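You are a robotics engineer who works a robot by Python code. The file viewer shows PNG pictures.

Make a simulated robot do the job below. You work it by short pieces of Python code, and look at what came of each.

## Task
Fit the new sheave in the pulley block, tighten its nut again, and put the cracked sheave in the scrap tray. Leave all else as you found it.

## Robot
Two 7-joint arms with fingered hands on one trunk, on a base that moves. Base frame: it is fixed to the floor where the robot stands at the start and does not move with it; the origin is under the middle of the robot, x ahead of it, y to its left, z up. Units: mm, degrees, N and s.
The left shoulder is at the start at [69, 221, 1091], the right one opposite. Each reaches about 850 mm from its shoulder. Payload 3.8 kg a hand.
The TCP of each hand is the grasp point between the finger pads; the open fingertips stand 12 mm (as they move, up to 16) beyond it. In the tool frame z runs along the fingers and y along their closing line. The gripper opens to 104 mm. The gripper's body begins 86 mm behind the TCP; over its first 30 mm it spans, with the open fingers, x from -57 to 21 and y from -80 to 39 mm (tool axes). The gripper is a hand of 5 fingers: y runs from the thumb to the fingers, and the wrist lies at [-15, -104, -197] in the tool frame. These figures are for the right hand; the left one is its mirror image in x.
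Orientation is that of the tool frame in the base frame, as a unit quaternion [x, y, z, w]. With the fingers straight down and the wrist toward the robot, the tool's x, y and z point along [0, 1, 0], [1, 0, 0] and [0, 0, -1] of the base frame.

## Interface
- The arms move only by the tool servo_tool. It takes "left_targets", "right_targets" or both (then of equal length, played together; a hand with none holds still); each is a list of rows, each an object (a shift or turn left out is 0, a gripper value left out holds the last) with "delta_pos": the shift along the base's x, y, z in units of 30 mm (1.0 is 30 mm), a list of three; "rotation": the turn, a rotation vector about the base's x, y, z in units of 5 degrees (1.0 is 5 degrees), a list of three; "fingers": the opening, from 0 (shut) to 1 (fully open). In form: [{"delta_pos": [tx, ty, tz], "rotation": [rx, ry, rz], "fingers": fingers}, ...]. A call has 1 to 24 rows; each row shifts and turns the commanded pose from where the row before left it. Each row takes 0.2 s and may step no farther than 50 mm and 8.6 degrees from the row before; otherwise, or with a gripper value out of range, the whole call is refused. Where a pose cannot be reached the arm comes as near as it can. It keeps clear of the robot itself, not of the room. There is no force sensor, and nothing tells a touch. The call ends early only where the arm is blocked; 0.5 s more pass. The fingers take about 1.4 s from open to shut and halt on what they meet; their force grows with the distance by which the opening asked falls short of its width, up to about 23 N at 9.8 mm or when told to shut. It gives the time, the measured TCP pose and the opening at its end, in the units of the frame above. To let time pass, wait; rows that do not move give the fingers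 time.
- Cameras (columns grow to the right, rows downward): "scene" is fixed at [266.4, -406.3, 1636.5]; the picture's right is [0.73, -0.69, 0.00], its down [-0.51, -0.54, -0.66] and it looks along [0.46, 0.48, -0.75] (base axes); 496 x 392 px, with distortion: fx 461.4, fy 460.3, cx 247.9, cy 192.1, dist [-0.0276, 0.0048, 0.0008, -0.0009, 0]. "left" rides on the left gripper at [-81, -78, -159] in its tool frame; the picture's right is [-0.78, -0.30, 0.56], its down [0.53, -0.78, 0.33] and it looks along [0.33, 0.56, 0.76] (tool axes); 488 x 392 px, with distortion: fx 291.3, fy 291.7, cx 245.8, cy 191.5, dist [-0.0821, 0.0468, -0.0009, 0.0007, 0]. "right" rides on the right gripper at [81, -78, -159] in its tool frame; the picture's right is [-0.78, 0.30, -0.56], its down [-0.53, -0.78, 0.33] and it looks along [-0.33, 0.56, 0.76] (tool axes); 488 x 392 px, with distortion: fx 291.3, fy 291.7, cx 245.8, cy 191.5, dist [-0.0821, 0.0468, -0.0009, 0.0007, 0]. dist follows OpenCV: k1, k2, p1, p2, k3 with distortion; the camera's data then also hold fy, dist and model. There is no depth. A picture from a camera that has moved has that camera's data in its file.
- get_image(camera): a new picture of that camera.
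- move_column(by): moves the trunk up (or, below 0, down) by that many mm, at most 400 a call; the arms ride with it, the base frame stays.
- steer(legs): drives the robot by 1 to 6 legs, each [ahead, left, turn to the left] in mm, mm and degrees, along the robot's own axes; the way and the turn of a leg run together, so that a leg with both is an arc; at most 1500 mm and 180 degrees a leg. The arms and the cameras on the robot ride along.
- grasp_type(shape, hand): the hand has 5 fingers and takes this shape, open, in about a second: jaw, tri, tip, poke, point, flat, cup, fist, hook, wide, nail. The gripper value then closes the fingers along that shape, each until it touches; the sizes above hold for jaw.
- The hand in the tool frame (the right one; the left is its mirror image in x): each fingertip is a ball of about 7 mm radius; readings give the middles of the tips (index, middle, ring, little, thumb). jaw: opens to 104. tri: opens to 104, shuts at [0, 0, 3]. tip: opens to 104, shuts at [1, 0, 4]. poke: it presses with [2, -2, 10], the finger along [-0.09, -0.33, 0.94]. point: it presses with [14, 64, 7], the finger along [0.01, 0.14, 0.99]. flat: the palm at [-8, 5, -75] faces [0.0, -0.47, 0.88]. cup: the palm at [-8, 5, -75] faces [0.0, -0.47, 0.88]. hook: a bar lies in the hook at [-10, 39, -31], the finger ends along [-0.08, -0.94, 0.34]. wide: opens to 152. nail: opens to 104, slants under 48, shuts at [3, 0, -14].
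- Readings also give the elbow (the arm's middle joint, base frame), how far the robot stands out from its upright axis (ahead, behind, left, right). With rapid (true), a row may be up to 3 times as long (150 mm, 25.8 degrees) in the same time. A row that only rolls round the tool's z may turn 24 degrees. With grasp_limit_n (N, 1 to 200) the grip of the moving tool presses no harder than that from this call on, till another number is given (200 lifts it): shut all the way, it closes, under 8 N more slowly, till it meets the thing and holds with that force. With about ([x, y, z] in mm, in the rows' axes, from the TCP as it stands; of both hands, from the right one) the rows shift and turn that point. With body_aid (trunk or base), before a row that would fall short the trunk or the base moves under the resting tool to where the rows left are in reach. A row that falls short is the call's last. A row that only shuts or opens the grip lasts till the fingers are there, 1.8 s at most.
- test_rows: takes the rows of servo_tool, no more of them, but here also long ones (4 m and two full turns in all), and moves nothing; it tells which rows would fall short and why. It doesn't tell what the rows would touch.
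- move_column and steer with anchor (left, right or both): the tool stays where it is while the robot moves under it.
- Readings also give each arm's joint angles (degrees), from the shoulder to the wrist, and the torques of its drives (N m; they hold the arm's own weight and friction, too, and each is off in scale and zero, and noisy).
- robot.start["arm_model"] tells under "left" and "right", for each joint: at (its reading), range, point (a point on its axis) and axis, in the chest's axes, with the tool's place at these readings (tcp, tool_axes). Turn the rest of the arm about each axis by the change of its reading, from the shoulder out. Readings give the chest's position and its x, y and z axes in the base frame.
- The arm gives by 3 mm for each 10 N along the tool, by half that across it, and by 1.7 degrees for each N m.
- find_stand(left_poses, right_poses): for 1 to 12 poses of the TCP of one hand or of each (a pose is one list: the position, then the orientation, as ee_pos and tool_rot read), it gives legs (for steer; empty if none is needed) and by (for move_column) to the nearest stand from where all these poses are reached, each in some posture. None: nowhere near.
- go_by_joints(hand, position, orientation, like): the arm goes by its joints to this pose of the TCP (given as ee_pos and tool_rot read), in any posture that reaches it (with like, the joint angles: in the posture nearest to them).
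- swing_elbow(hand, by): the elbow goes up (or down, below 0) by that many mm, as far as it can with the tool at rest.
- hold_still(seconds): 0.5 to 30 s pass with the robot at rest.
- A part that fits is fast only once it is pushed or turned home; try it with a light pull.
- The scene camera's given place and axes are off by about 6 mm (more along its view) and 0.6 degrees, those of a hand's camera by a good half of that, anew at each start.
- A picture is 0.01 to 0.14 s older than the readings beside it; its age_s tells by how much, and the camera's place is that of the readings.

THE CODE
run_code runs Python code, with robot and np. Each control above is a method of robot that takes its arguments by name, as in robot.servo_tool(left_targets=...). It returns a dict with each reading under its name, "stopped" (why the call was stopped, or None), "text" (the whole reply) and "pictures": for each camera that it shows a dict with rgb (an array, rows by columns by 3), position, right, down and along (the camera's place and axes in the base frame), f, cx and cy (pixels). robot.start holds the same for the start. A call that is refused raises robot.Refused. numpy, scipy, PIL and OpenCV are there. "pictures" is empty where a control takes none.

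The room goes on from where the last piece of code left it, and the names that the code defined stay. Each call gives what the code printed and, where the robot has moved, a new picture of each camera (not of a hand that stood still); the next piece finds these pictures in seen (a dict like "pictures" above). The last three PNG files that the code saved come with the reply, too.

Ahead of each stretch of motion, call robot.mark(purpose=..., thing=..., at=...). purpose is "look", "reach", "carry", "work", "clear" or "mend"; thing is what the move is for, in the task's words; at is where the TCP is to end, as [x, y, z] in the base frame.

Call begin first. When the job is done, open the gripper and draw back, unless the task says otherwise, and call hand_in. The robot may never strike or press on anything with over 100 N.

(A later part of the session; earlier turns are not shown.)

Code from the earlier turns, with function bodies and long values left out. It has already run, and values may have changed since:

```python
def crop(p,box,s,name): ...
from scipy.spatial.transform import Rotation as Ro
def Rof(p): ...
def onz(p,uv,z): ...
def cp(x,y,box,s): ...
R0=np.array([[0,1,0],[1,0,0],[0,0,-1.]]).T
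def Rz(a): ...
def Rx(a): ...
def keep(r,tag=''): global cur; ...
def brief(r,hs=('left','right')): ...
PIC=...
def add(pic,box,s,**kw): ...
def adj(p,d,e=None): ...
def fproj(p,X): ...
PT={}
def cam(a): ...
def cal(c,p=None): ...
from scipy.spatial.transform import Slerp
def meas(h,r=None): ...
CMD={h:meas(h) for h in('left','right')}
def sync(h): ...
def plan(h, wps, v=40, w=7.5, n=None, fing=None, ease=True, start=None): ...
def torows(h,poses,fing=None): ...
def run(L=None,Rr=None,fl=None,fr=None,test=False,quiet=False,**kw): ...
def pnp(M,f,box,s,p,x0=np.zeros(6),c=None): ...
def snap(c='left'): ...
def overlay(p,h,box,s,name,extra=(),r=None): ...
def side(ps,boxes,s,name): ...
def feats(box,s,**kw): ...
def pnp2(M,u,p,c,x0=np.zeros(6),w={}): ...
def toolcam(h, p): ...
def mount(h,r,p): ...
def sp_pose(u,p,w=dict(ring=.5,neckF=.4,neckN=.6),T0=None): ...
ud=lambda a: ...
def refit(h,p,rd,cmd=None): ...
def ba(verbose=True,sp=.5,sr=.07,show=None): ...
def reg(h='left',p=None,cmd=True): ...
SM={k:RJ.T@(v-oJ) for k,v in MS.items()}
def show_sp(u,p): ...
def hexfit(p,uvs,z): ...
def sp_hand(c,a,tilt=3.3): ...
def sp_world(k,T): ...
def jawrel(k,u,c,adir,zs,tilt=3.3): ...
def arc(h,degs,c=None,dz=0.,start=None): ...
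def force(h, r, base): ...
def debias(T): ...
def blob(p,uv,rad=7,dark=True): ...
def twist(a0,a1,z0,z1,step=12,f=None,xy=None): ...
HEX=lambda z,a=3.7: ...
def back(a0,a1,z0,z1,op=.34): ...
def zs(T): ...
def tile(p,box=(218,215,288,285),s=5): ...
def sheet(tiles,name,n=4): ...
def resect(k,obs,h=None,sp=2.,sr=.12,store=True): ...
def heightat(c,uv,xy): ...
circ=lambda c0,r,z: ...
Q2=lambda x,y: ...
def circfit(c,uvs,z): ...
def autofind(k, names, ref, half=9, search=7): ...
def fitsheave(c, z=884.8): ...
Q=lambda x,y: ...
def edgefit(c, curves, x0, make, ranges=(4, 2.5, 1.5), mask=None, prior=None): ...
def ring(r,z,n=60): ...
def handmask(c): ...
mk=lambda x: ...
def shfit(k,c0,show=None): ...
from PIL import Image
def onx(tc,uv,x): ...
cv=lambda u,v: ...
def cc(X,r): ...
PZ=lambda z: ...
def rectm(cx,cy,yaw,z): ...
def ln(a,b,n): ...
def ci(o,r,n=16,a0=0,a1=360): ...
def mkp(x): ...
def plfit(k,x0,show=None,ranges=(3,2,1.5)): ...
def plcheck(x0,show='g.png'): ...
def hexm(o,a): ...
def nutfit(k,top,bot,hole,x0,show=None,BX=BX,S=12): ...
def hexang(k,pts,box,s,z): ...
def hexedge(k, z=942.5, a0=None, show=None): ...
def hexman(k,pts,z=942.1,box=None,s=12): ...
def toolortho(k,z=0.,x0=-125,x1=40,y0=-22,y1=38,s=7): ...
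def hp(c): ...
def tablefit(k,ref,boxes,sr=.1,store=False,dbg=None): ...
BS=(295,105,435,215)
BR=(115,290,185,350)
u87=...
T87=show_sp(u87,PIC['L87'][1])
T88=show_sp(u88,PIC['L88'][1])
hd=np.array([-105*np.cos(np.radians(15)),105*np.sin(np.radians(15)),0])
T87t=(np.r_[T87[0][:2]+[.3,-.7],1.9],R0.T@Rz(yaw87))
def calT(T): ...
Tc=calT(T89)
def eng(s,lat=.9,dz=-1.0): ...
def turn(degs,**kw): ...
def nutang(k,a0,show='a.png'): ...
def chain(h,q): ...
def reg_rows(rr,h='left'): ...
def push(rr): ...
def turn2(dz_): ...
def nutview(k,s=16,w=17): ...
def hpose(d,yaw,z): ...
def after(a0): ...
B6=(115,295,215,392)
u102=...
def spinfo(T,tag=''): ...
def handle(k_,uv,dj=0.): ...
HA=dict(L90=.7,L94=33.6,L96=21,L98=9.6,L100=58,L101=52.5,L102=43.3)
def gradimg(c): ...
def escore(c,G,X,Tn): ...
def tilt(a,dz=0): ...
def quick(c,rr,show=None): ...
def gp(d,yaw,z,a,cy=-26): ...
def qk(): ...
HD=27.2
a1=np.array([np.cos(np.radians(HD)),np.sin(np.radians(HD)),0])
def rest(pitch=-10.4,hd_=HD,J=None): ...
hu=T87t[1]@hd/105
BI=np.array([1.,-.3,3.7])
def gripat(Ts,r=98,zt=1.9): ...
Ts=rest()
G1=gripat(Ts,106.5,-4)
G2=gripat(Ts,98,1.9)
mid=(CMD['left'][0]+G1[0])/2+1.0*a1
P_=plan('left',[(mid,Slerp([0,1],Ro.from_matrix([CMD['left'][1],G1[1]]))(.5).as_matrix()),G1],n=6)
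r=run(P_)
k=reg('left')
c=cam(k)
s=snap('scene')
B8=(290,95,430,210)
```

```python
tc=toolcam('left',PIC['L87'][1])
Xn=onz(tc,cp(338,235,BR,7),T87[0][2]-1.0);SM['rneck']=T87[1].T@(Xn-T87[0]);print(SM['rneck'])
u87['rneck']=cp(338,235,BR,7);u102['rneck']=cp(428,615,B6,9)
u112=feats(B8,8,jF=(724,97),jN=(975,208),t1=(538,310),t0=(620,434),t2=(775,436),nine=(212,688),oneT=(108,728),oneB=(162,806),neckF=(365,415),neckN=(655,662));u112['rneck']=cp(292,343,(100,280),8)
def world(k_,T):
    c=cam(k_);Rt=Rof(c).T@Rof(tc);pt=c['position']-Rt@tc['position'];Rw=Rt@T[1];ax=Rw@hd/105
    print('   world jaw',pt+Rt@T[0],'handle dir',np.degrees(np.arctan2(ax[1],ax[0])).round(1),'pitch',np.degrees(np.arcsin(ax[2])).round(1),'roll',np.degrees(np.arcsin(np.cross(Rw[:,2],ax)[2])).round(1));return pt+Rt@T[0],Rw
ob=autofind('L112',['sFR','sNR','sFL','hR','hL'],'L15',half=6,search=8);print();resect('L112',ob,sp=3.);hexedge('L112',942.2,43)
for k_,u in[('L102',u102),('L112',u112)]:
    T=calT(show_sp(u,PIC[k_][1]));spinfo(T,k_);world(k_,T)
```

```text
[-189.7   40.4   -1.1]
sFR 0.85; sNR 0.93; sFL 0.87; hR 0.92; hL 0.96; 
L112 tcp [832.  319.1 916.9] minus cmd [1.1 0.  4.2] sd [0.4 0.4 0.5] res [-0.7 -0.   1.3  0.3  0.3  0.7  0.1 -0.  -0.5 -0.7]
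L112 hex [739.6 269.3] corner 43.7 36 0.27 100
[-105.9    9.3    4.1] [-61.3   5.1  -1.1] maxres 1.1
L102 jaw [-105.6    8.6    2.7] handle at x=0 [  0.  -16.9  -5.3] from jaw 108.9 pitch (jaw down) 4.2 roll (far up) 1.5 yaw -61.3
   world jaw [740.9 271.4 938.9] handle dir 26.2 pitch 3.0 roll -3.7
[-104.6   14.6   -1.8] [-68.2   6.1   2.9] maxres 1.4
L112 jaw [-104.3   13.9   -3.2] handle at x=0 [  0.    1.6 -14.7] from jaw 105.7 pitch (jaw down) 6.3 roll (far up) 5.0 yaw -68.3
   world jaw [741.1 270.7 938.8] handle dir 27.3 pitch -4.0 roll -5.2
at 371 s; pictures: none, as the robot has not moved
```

```python
p0,R_=CMD['left']
r=run([(p0,R_,.14),(p0,R_,.20),(p0,R_,.27)])
print('tips',r['left_fingertips'],r['left_width'],'push',push(r).round(1))
k=reg('left');c=cam(k)
crop(c,B8,8,'a.png');crop(c,(100,280,200,370),8,'c.png')
Image.fromarray(np.vstack([toolortho(k_,y1=38,x0=-135,x1=25,y0=-24,s=6) for k_ in['L86','L112',k]])).save('b.png')
```

```text
t 372.9 stopped None
left [831.2, 319.4, 916.0] ypr [-69.3  -1.5  -9.9] w 28.9 q [106.4, 30.7, -96.2, 60.0, 129.0, -66.3, -44.6] tq [12.2, -0.44, 9.57, 0.04, 0.45, 0.27, 0.1]
left err [0.3 0.3 3.3] [-0.1 -0.5 -0.1]
tips [[-6.3, 21.3, 2.9], [10.7, 21.2, 4.3], [27.9, 22.0, 0.0], [42.9, 24.3, -11.8], [-0.5, -21.6, 3.2]] 28.9 push [-0.3 -0.6 -0.1]
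registered L113
at 373 s; pictures: scene, left, a.png, c.png, b.png
```

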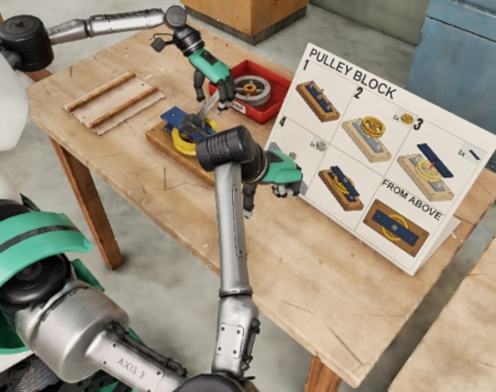

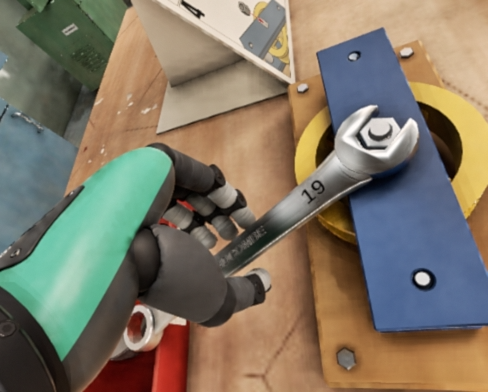

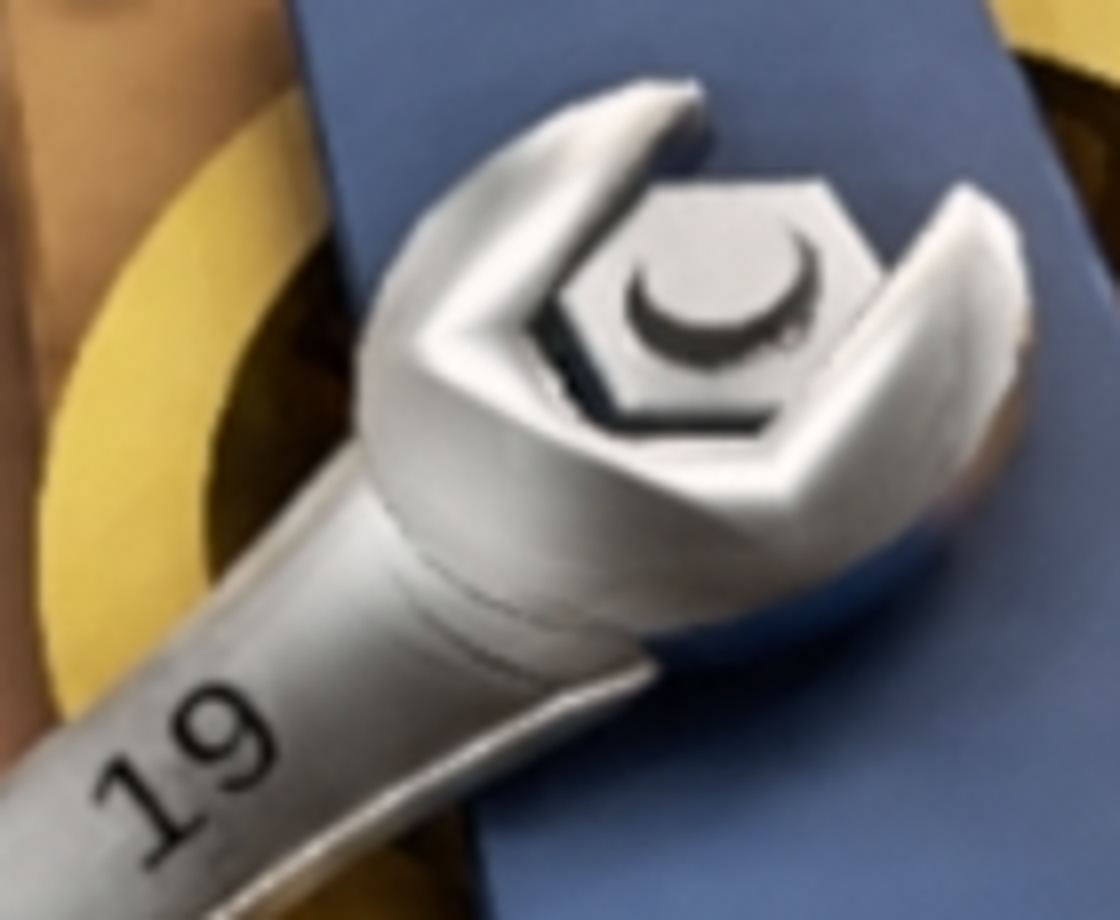

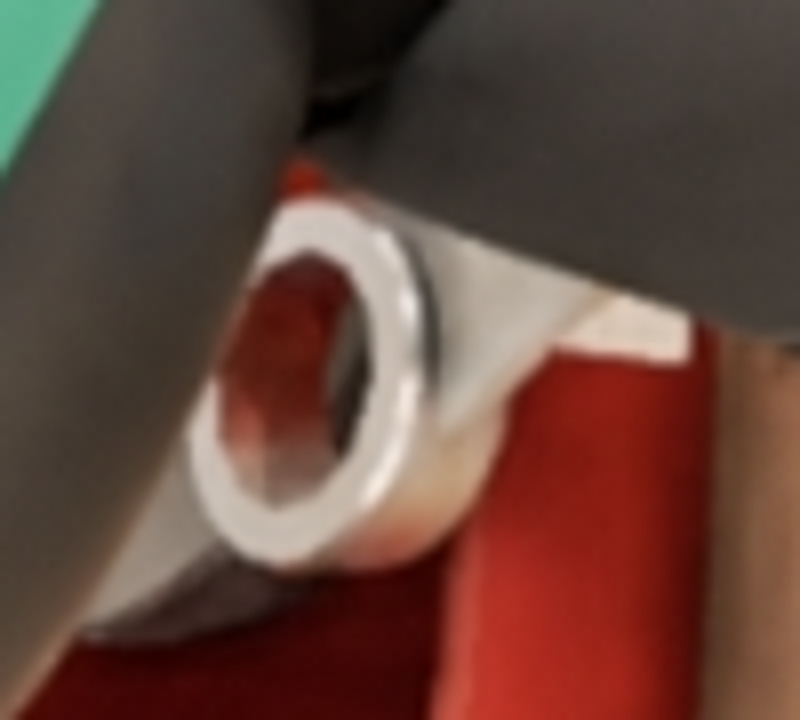

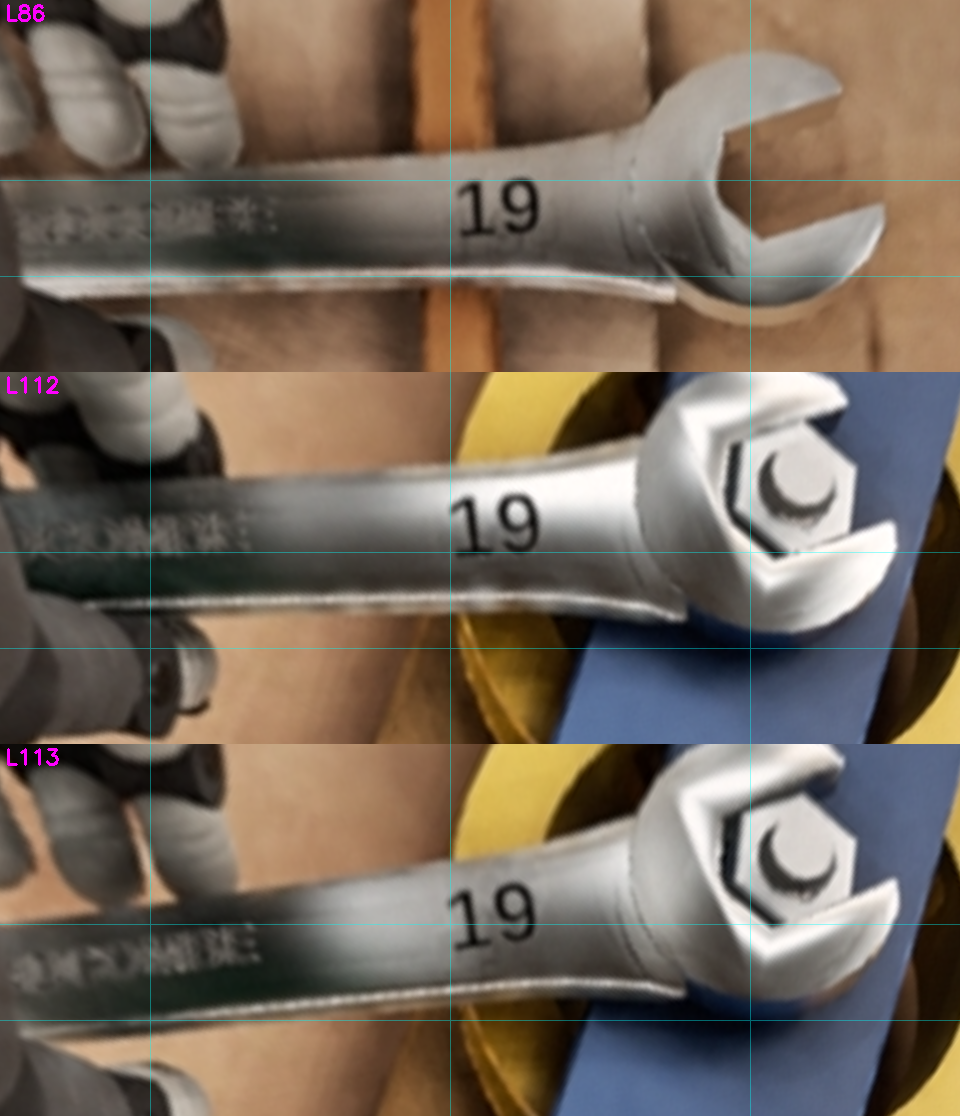

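```python
u113=feats(B8,8,jF=(700,88),jN=(962,183),t1=(527,322),t0=(610,437),t2=(760,435),nine=(222,725),oneT=(122,765),oneB=(176,842),neckF=(358,432),neckN=(660,670));u113['rneck']=cp(440,428,(100,280),8);u113['ring']=cp(298,378,(100,280),8)
ob=autofind('L113',['sFR','sNR','sFL','hR','hL'],'L15',half=6,search=8);print();resect('L113',ob,sp=3.);hexedge('L113',942.2,43)
T113=calT(show_sp(u113,PIC['L113'][1]));spinfo(T113,'113');Tw=world('L113',T113)
HA['L113']=43.5;handle('L113',u113['ring'],dj=2.)
c=cam('L113');overlay(c,None,(100,280,220,390),7,'c.png',extra=[np.array([PT['trNL'],PT['trNR']*.5+PT['trNL']*.5,PT['trNR']]),np.linspace(PT['trNL'],PT['trNR'],30)]+[cc(PT[n],1) for n in['labTL','labBL']])
```

```text
sFR 0.82; sNR 0.93; sFL 0.87; hR 0.93; hL 0.96; 
L113 tcp [832.1 319.  917.5] minus cmd [ 1.2 -0.   4.8] sd [0.4 0.4 0.5] res [-0.7  0.1  1.4  0.3  0.4  0.7  0.1 -0.1 -0.6 -0.7]
L113 hex [739.8 268.8] corner 44.0 35 0.22 108
[-104.1   13.6   -4.4] [-66.5   1.4  -0.3] maxres 0.9
113 jaw [-103.8   12.9   -5.8] handle at x=0 [ 0.  -2.4 -7.5] from jaw 104.9 pitch (jaw down) 0.9 roll (far up) 3.2 yaw -66.6
   world jaw [741.7 272.  941.6] handle dir 29.0 pitch -9.3 roll -2.9
L113 hex [739.8 268.8] corner 44.0 35 0.19 108
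   jaw top in tool [-107.1   15.3   -7.9] handle mid at grip [ 0.  -2.4 -8.2] world pitch -8.0 world ring [914.2 369.4 917.1] tcp [832.  319.3 917.3]
at 373 s; pictures: c.png
```

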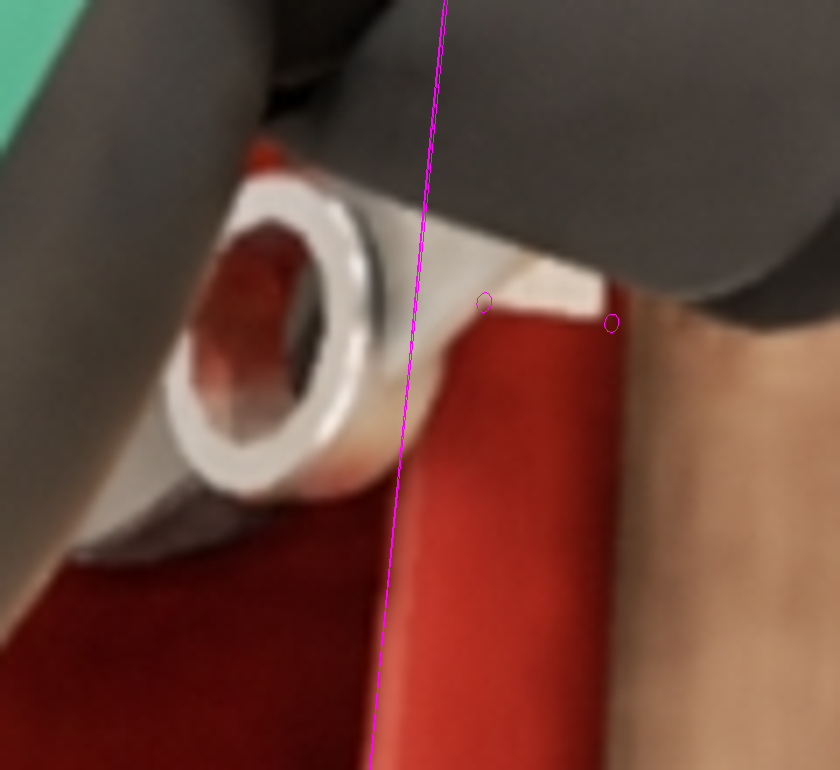

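```python
p0,R_=CMD['left']
dl=np.array([-6,-2.5,-9.2]);R1=Rz(1.3)@R_@Rx(2.0 if (R_@Rx(2.0))[2,1]>R_[2,1] else -2.0)
p1=p0+R_@dl;print(p1,Ro.from_matrix(R1@R0.T).as_euler('ZYX',degrees=True))
r=run([((p0+p1)/2,R1),(p1,R1)])
k=reg('left');c=cam(k)
crop(c,B8,8,'a.png');crop(c,(100,280,200,370),8,'c.png')
Image.fromarray(np.vstack([toolortho(k_,y1=38,x0=-135,x1=25,y0=-24,s=6) for k_ in['L86','L87',k]])).save('b.png')
```

```text
[825.9 320.1 922.8] [-67.5  -3.1 -10.3]
t 373.6 stopped None
left [827.2, 319.6, 926.4] ypr [-67.6  -3.1 -10.3] w 29.1 q [106.8, 33.5, -95.4, 64.0, 129.0, -64.4, -42.4] tq [12.58, -0.61, 10.02, 0.18, 0.52, 0.24, 0.03]
left err [ 1.3 -0.5  3.6] [ 0.  -0.  -0.1]
registered L114
at 374 s; pictures: scene, left, a.png, c.png, b.png
```

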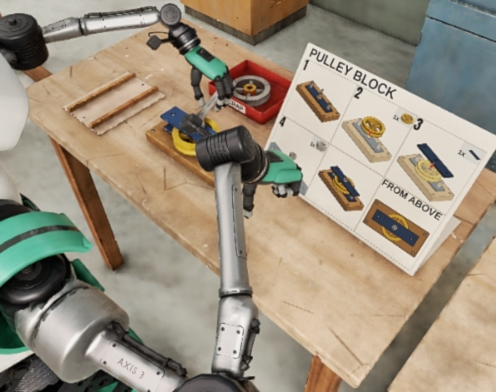

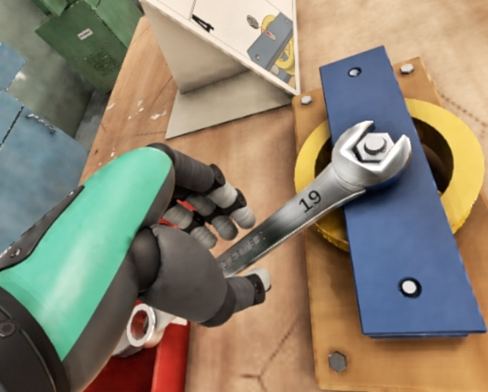

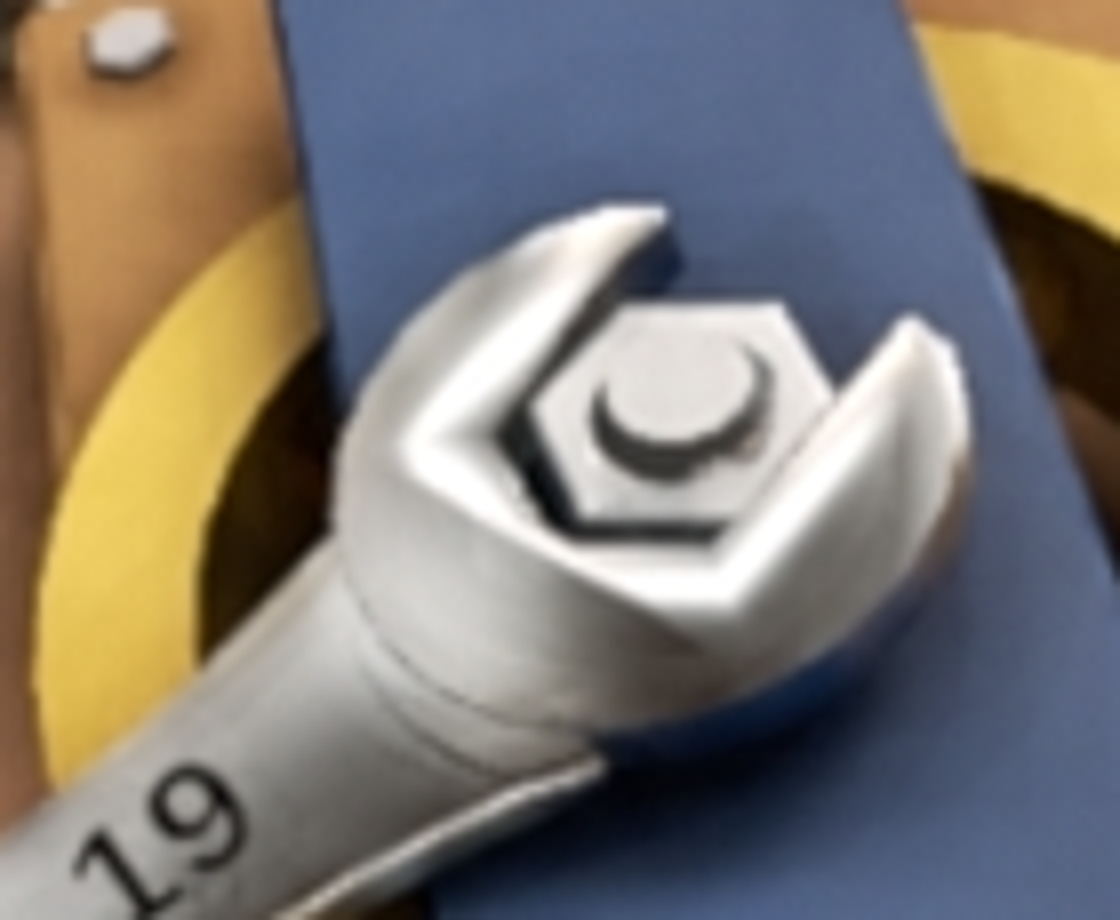

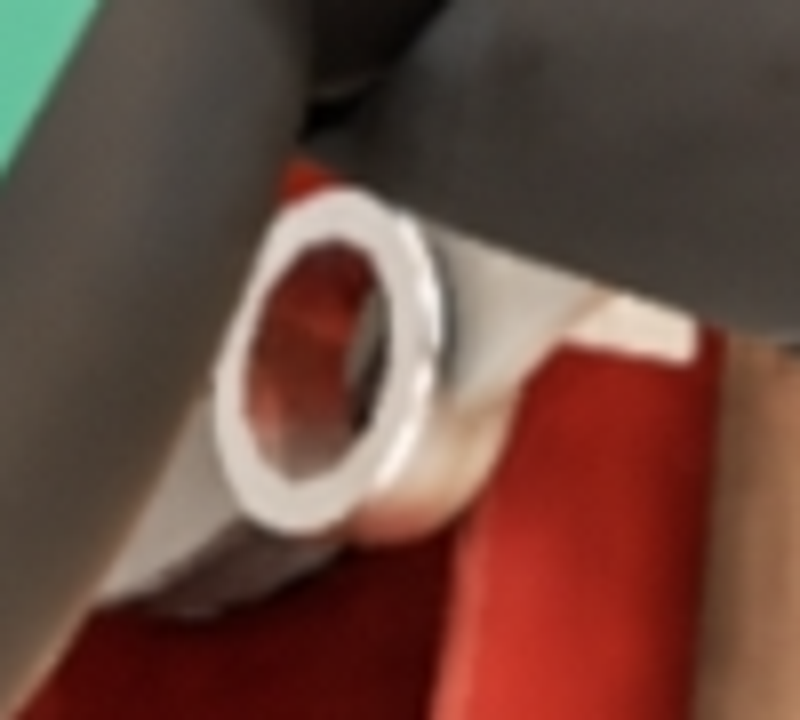

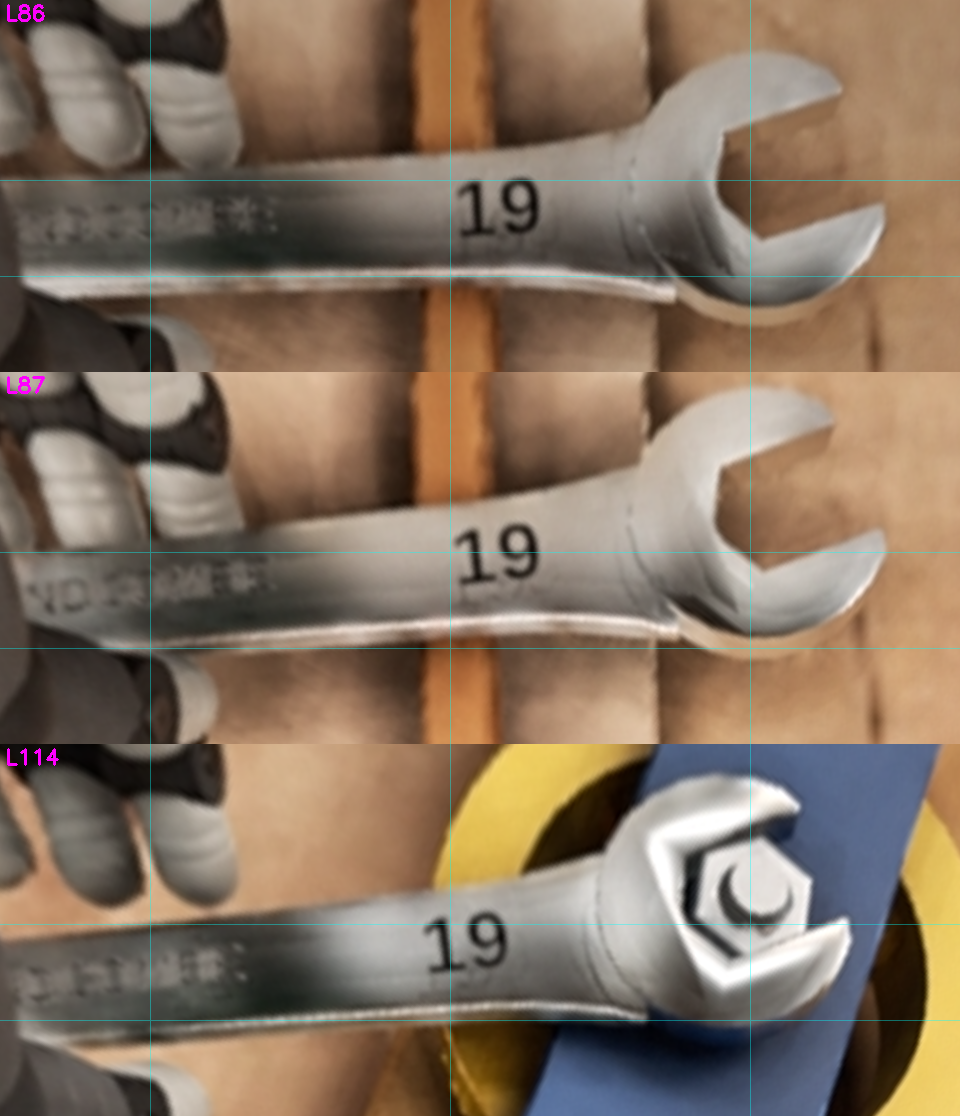

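```python
u114=feats(B8,8,jF=(668,210),jN=(910,314),t1=(494,432),t0=(572,542),t2=(714,545),nine=(197,803),oneT=(103,842),oneB=(155,912),neckF=(333,535),neckN=(608,768));u114['rneck']=cp(452,410,(100,280),8);u114['ring']=cp(320,360,(100,280),8)
ob=autofind('L114',['sFR','sNR','sFL','hR','hL'],'L113',half=6,search=8);print();resect('L114',ob,sp=3.)
T114=calT(show_sp(u114,PIC['L114'][1]));spinfo(T114,'114');Tw=world('L114',T114)
HA['L114']=43.5;handle('L114',u114['ring'],dj=2.)
# the same fit on the open-handed picture at the rails, as a check of the method
crop(cam('L86'),BS,8,'a.png');crop(cam('L86'),(100,280,200,370),8,'c.png')
```

```text
sFR 0.98; sNR 0.98; sFL 0.89; hR 0.98; hL 0.99; 
L114 tcp [827.1 319.6 926.8] minus cmd [ 1.2 -0.5  4. ] sd [0.4 0.3 0.5] res [ 0.1 -0.   0.   0.  -0.2 -0.   0.1 -0.   0.1  0. ]
[-98.4  12.9   4.9] [-67.8   2.3  -1.5] maxres 1.2
114 jaw [-98.1  12.2   3.5] handle at x=0 [ 0.  -0.1  1. ] from jaw 98.9 pitch (jaw down) 1.4 roll (far up) 1.8 yaw -67.8
   world jaw [741.6 272.1 941.7] handle dir 29.0 pitch -9.2 roll -3.6
L114 hex [739.7 268.9] corner 44.0 33 0.09 108
   jaw top in tool [-101.4   14.6    1.6] handle mid at grip [0.  0.1 0.6] world pitch -7.9 world ring [914.  369.7 917.3] tcp [827.1 319.4 926.8]
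at 374 s; pictures: a.png, c.png
```

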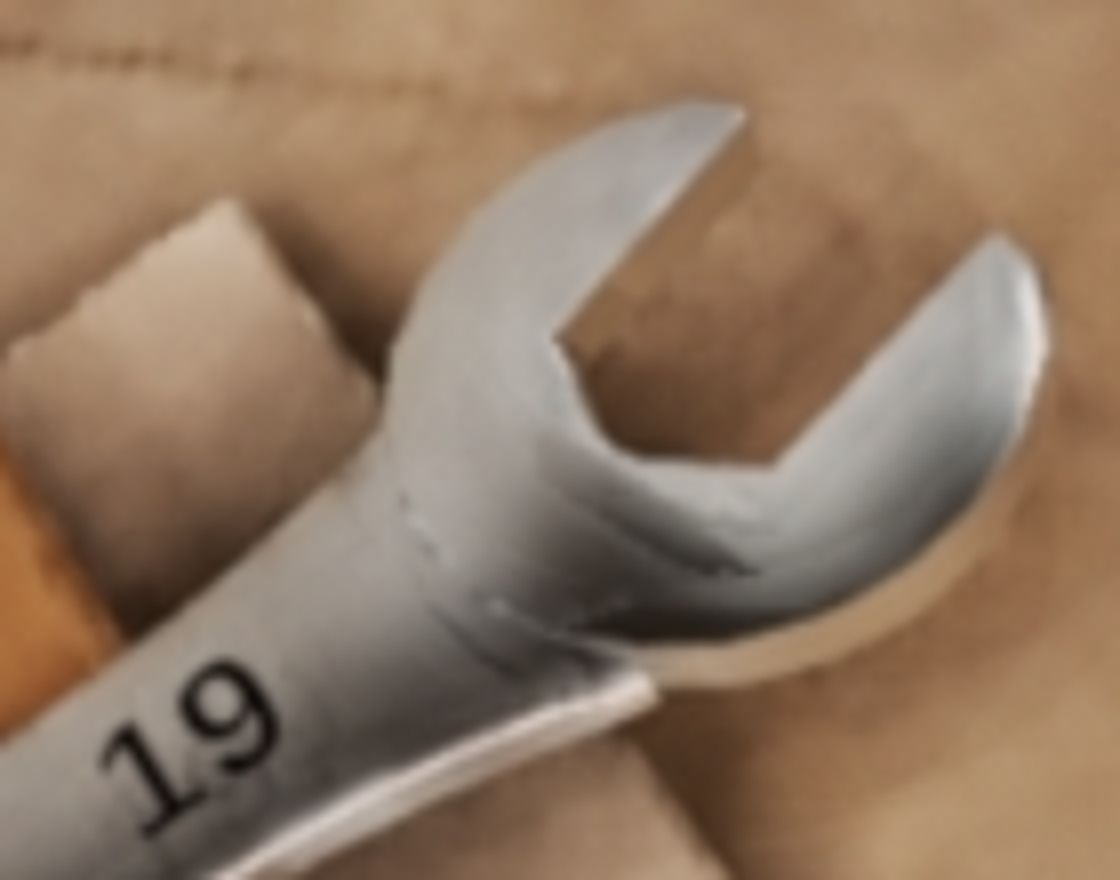

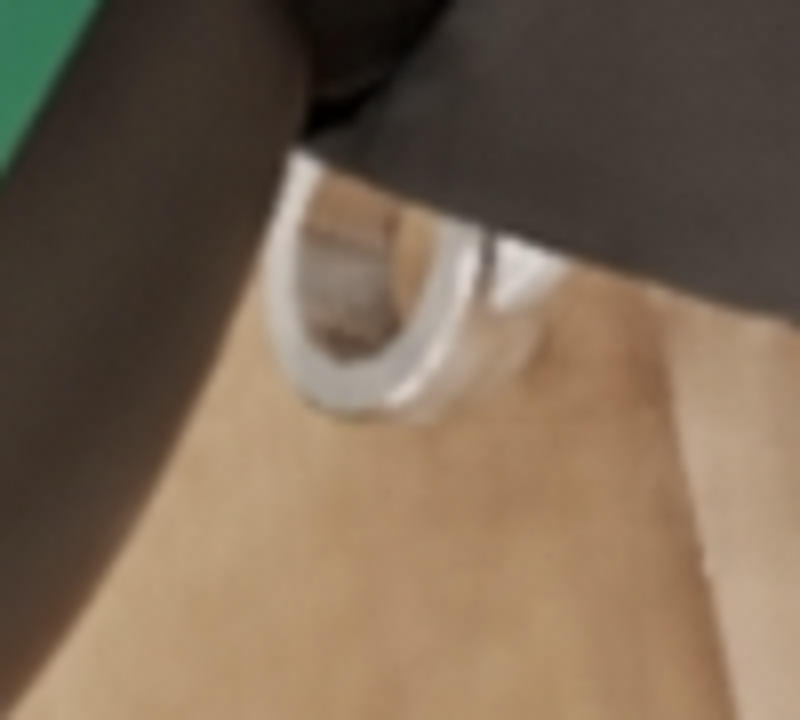

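```python
p0,R_=CMD['left'];p1=p0+R_@np.array([0,-1.2,-1.2])
r=run([(p1,R_),(p1,R_,0.),(p1,R_,0.)],grasp_limit_n=5.5)
print('tips',r['left_fingertips'],r['left_width'])
kA=reg('left')
HD=29;a1=np.array([np.cos(np.radians(HD)),np.sin(np.radians(HD)),0]);lat=np.array([-a1[1],a1[0],0])
JC=np.array([740.5,269.5,941])-BI
def lev(a,dz,back_=0):
    Q=Ro.from_rotvec(-lat*np.radians(a)).as_matrix();return (JC+Q@(p1-JC)+[0,0,dz]+back_*np.array([np.cos(np.radians(44)),np.sin(np.radians(44)),0]),Q@R_)
robot.mark(purpose='carry',thing='spanner',at=[752,580,885])
r=run([lev(2,.5),lev(5,3,1),lev(7.5,9,3),lev(9,16,7)])
print('tips',r['left_fingertips'],r['left_width'])
k=reg('left');c=cam(k)
crop(c,B8,8,'a.png');crop(c,(100,280,200,370),8,'c.png')
Image.fromarray(np.vstack([toolortho(k_,y1=38,x0=-135,x1=25,y0=-24,s=6) for k_ in['L88',kA,k]])).save('b.png')
```

```text
t 375.3 stopped None
left [827.2, 320.4, 928.5] ypr [-67.6  -3.1 -10.3] w 17.4 q [107.0, 33.6, -95.3, 64.0, 129.0, -64.6, -42.4] tq [12.14, -1.36, 9.99, 0.29, 0.48, 0.3, 0.14]
left err [ 1.6 -0.9  4.6] [ 0.  -0.  -0.1]
tips [[-6.0, 16.0, 3.5], [11.8, 13.9, 3.8], [27.9, 11.9, 0.5], [41.6, 12.3, -12.1], [0.2, -16.4, 3.3]] 17.4
registered L115
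t 376.5 stopped None
left [831.5, 327.4, 960.7] ypr [-67.9  -2.2  -1.2] w 17.5 q [111.9, 36.5, -95.9, 71.0, 122.1, -61.5, -39.1] tq [12.36, -0.73, 12.04, -0.75, 0.4, 0.49, 0.0]
left err [0.1 0.8 5. ] [-0.1 -0.2  0. ]
tips [[-6.0, 16.0, 3.5], [11.8, 13.9, 3.8], [27.6, 12.3, 0.2], [41.6, 12.3, -12.1], [0.2, -16.4, 3.3]] 17.5
registered L116
at 377 s; pictures: scene, left, a.png, c.png, b.png
```

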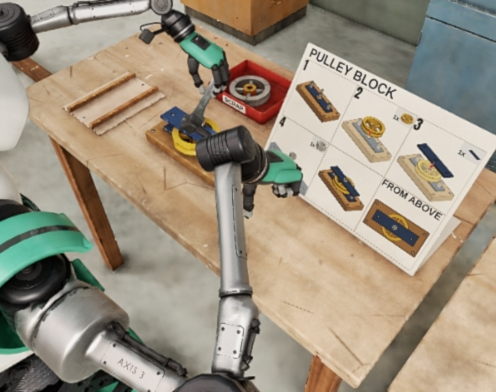

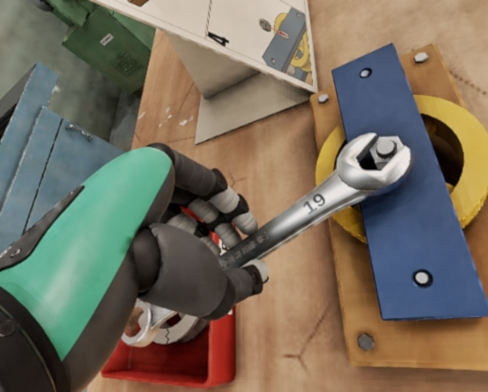

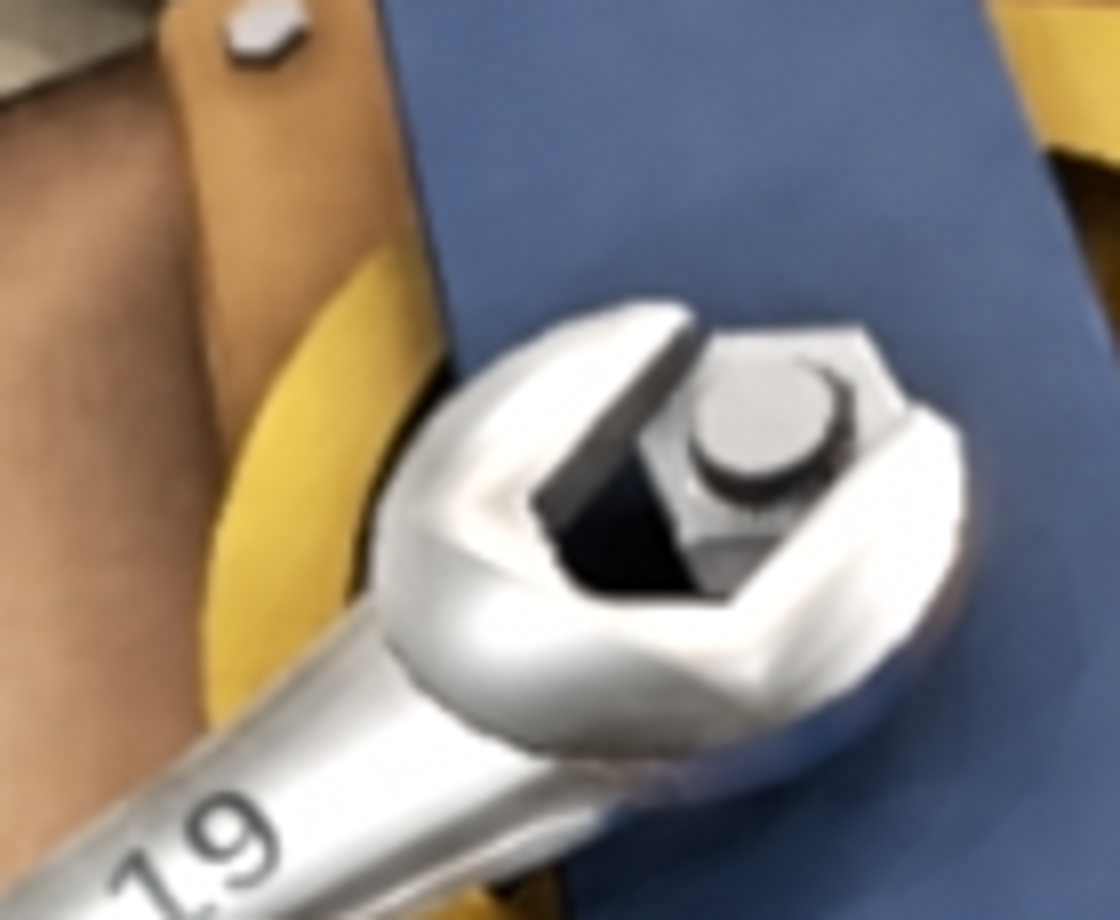

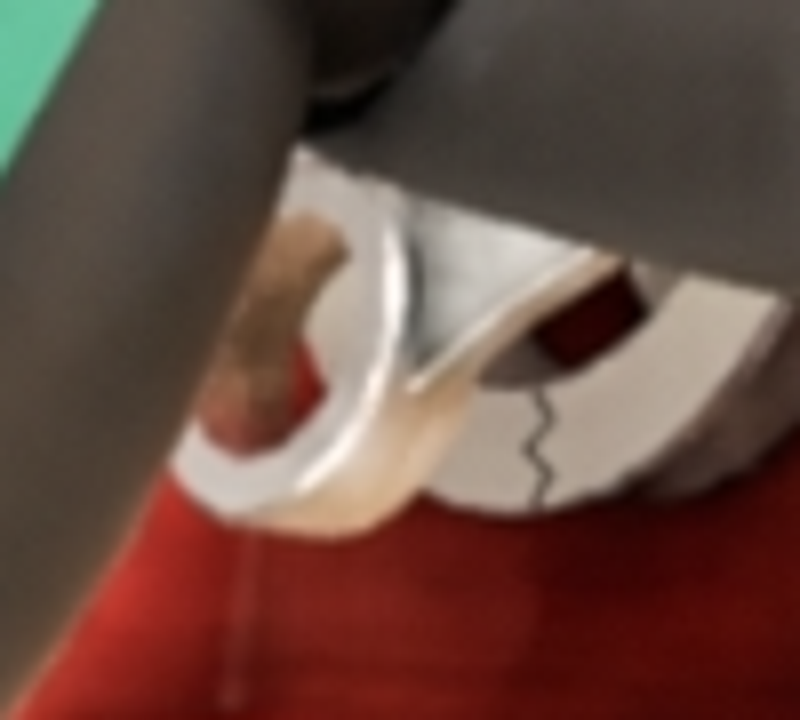

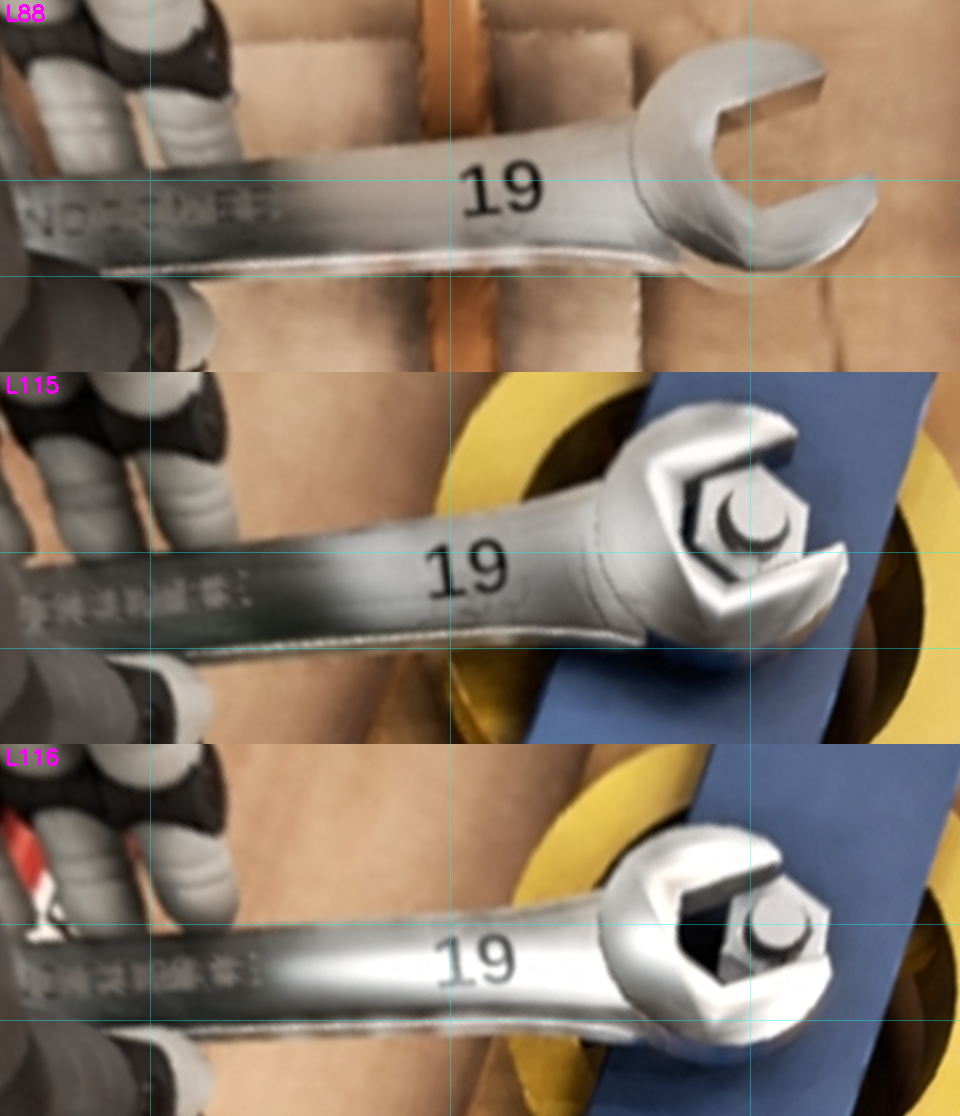

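```python
B9=(290,115,430,230)
crop(cam('L116'),B9,8,'a.png')
sheet([tile(PIC[k_][1],(200,195,300,300),5) for k_ in['L88','L7','L115','L116']],'n.png',2)
crop(cam('L115'),B8,8,'b.png')
```

```text
at 377 s; pictures: a.png, n.png, b.png
```

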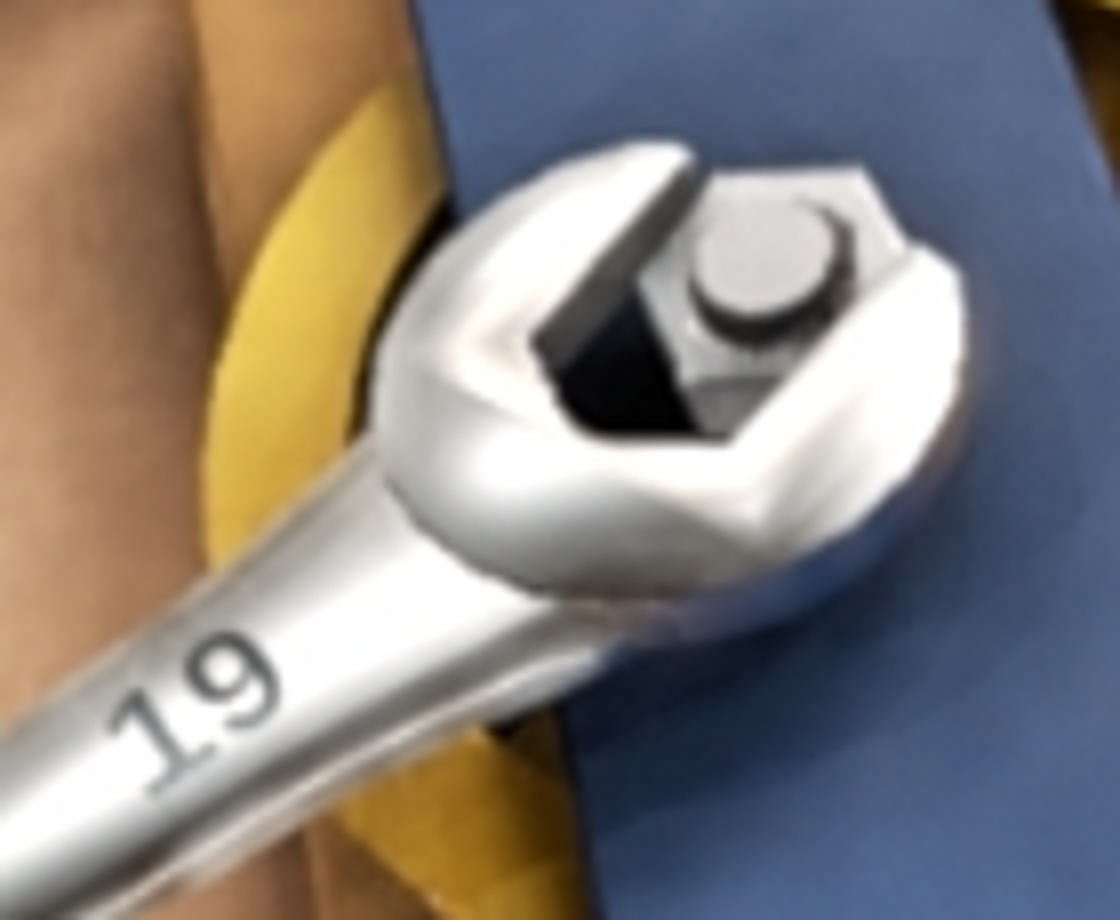

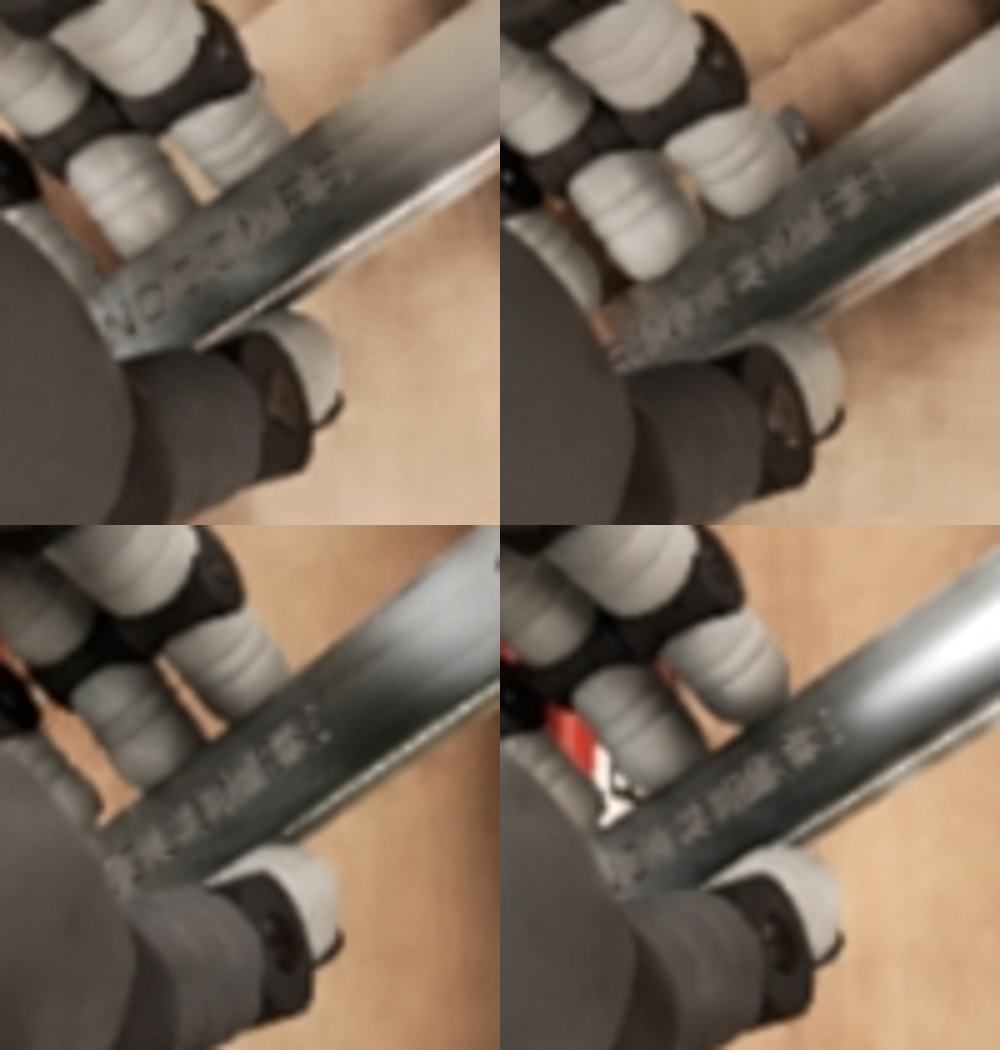

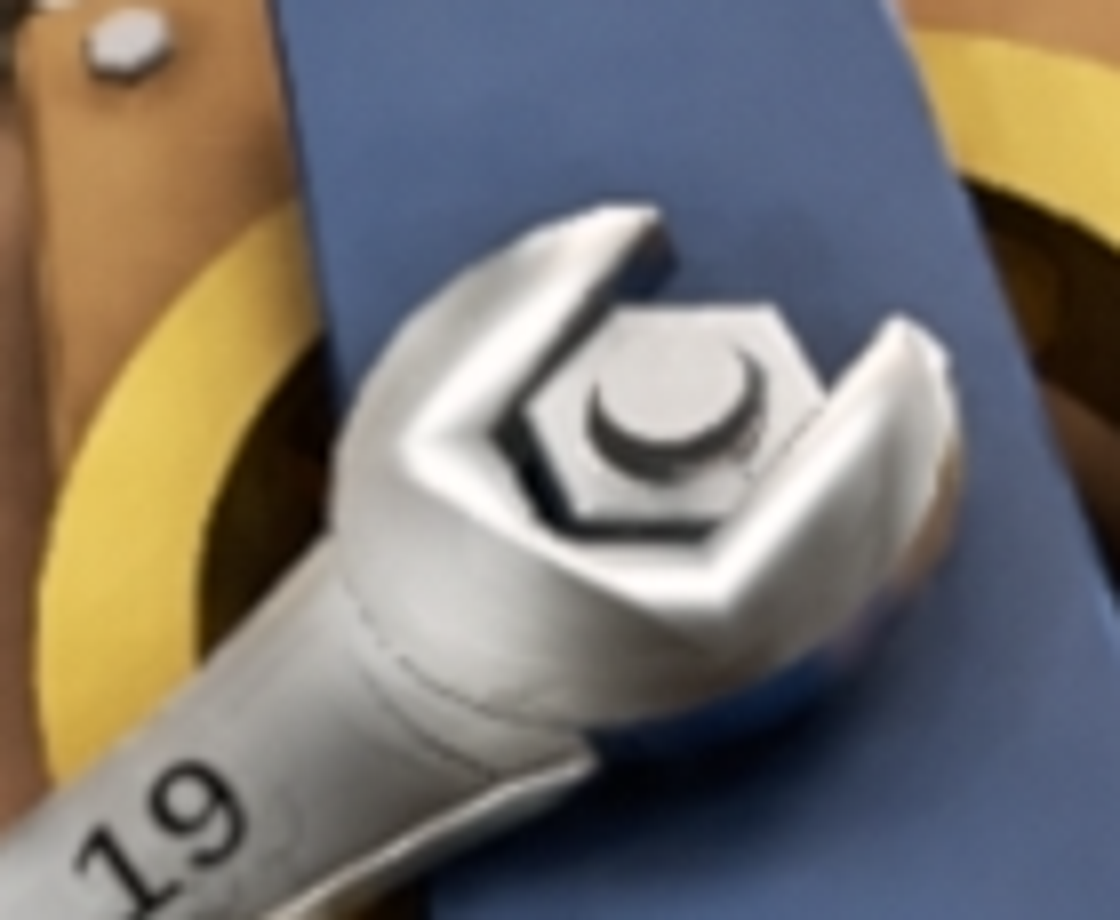

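```python
u116=feats(B9,8,jF=(697,155),jN=(910,243),t1=(528,338),t0=(592,432),t2=(728,440),nine=(234,667),oneT=(138,697),oneB=(184,767),neckF=(370,430),neckN=(615,655));u116['rneck']=cp(412,390,(100,280),8);u116['ring']=cp(272,336,(100,280),8)
ob=autofind('L116',['sFR','sNR','sFL','hR','hL'],'L113',half=6,search=8);print();resect('L116',ob,sp=3.);hexedge('L116',942.2,44)
T116=calT(show_sp(u116,PIC['L116'][1]));spinfo(T116,'116');Tw=world('L116',T116)
def edges(T,tag):
    ax=T[1]@hd/105;ay=np.cross(T[1][:,2],ax);ay*=np.sign(ay[1]);g=lambda x:T[0]+ax*(x-T[0][0])/ax[0]
    print(tag,'near',(g(0)-8.3*ay).round(1),'far',[(g(x)+8.3*ay).round(1).tolist() for x in(-6,11,28)])
edges(T116,'116');edges(calT(T88),'88');edges(Tc,'89')
```

```text
sFR 0.99; sNR 0.97; sFL 0.86; hR 0.96; hL 0.99; 
L116 tcp [832.2 326.8 960.7] minus cmd [0.8 0.2 4.9] sd [0.4 0.4 0.5] res [ 0.1  0.  -0.1  0.1  0.   0.2  0.2 -0.1 -0.2 -0.1]
L116 hex [739.4 269.3] corner 44.4 24 0.17 80
[-97.4  14.8  20. ] [-67.6   9.3  -5.3] maxres 1.6
116 jaw [-97.1  14.1  18.6] handle at x=0 [0.  1.6 6.3] from jaw 98.6 pitch (jaw down) 7.2 roll (far up) -3.6 yaw -67.6
   world jaw [747.3 276.8 944.8] handle dir 29.5 pitch 5.6 roll 1.7
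116 near [-1.1 -6.6  5.8] far [[-4.9, 10.6, 7.6], [12.1, 8.4, 5.5], [29.1, 6.2, 3.3]]
88 near [-1.  -6.1  1. ] far [[-5.0, 11.1, 2.2], [12.0, 9.0, 1.2], [29.0, 7.0, 0.2]]
89 near [-0.9 -6.9  0.7] far [[-5.1, 10.2, 2.1], [11.9, 8.4, 0.7], [28.9, 6.5, -0.6]]
at 377 s; pictures: none, as the robot has not moved
```

```python
pc_,Rc_=CMD['left']
pS=np.r_[p1[:2]+[8.5,35],918.8];RS_=Rz(0)@R_
Sl=Slerp([0,1],Ro.from_matrix([Rc_,RS_]))
P_=[(pc_+[1,1,4],Rc_),(pc_+[3,7,8],Rc_),(pc_+[5,19,7],Sl(.1).as_matrix()),(np.r_[pS[:2]+[1,-1],951],Sl(.35).as_matrix()),(np.r_[pS[:2]+[1,0],939],Sl(.65).as_matrix()),(np.r_[pS[:2]+[.5,0],928],Sl(.9).as_matrix()),(pS+[0,0,3],RS_),(pS,RS_)]
print(pc_,pS)
robot.mark(purpose='mend',thing='spanner',at=pS.round().tolist())
r=run(P_)
print('tips',r['left_fingertips'],r['left_width'],push(r).round(1))
k=reg('left');c=cam(k)
crop(c,B8,8,'a.png');crop(c,(100,280,200,370),8,'c.png')
sheet([tile(PIC[k_][1],(200,195,300,300),5) for k_ in['L88','L87','L116',k]],'n.png',2)
```

```text
[831.4 326.6 955.7] [834.1 356.3 918.8]
t 378.4 stopped None
left [834.0, 356.6, 925.2] ypr [-67.6  -3.3 -10.4] w 0.0 q [105.3, 35.3, -93.7, 60.2, 129.5, -67.8, -46.9] tq [10.81, -0.91, 8.43, 0.25, 0.32, 0.38, 0.06]
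left err [-0.1  0.3  6.4] [-0.2 -0.1 -0. ]
tips [[-5.7, 5.8, 4.3], [10.2, 2.0, 3.2], [26.1, 3.4, 0.6], [42.5, 4.8, -11.7], [-0.4, -3.0, 3.0]] 0.0 [0.5 0.3 2.4]
registered L117
at 378 s; pictures: scene, left, a.png, c.png, n.png
```

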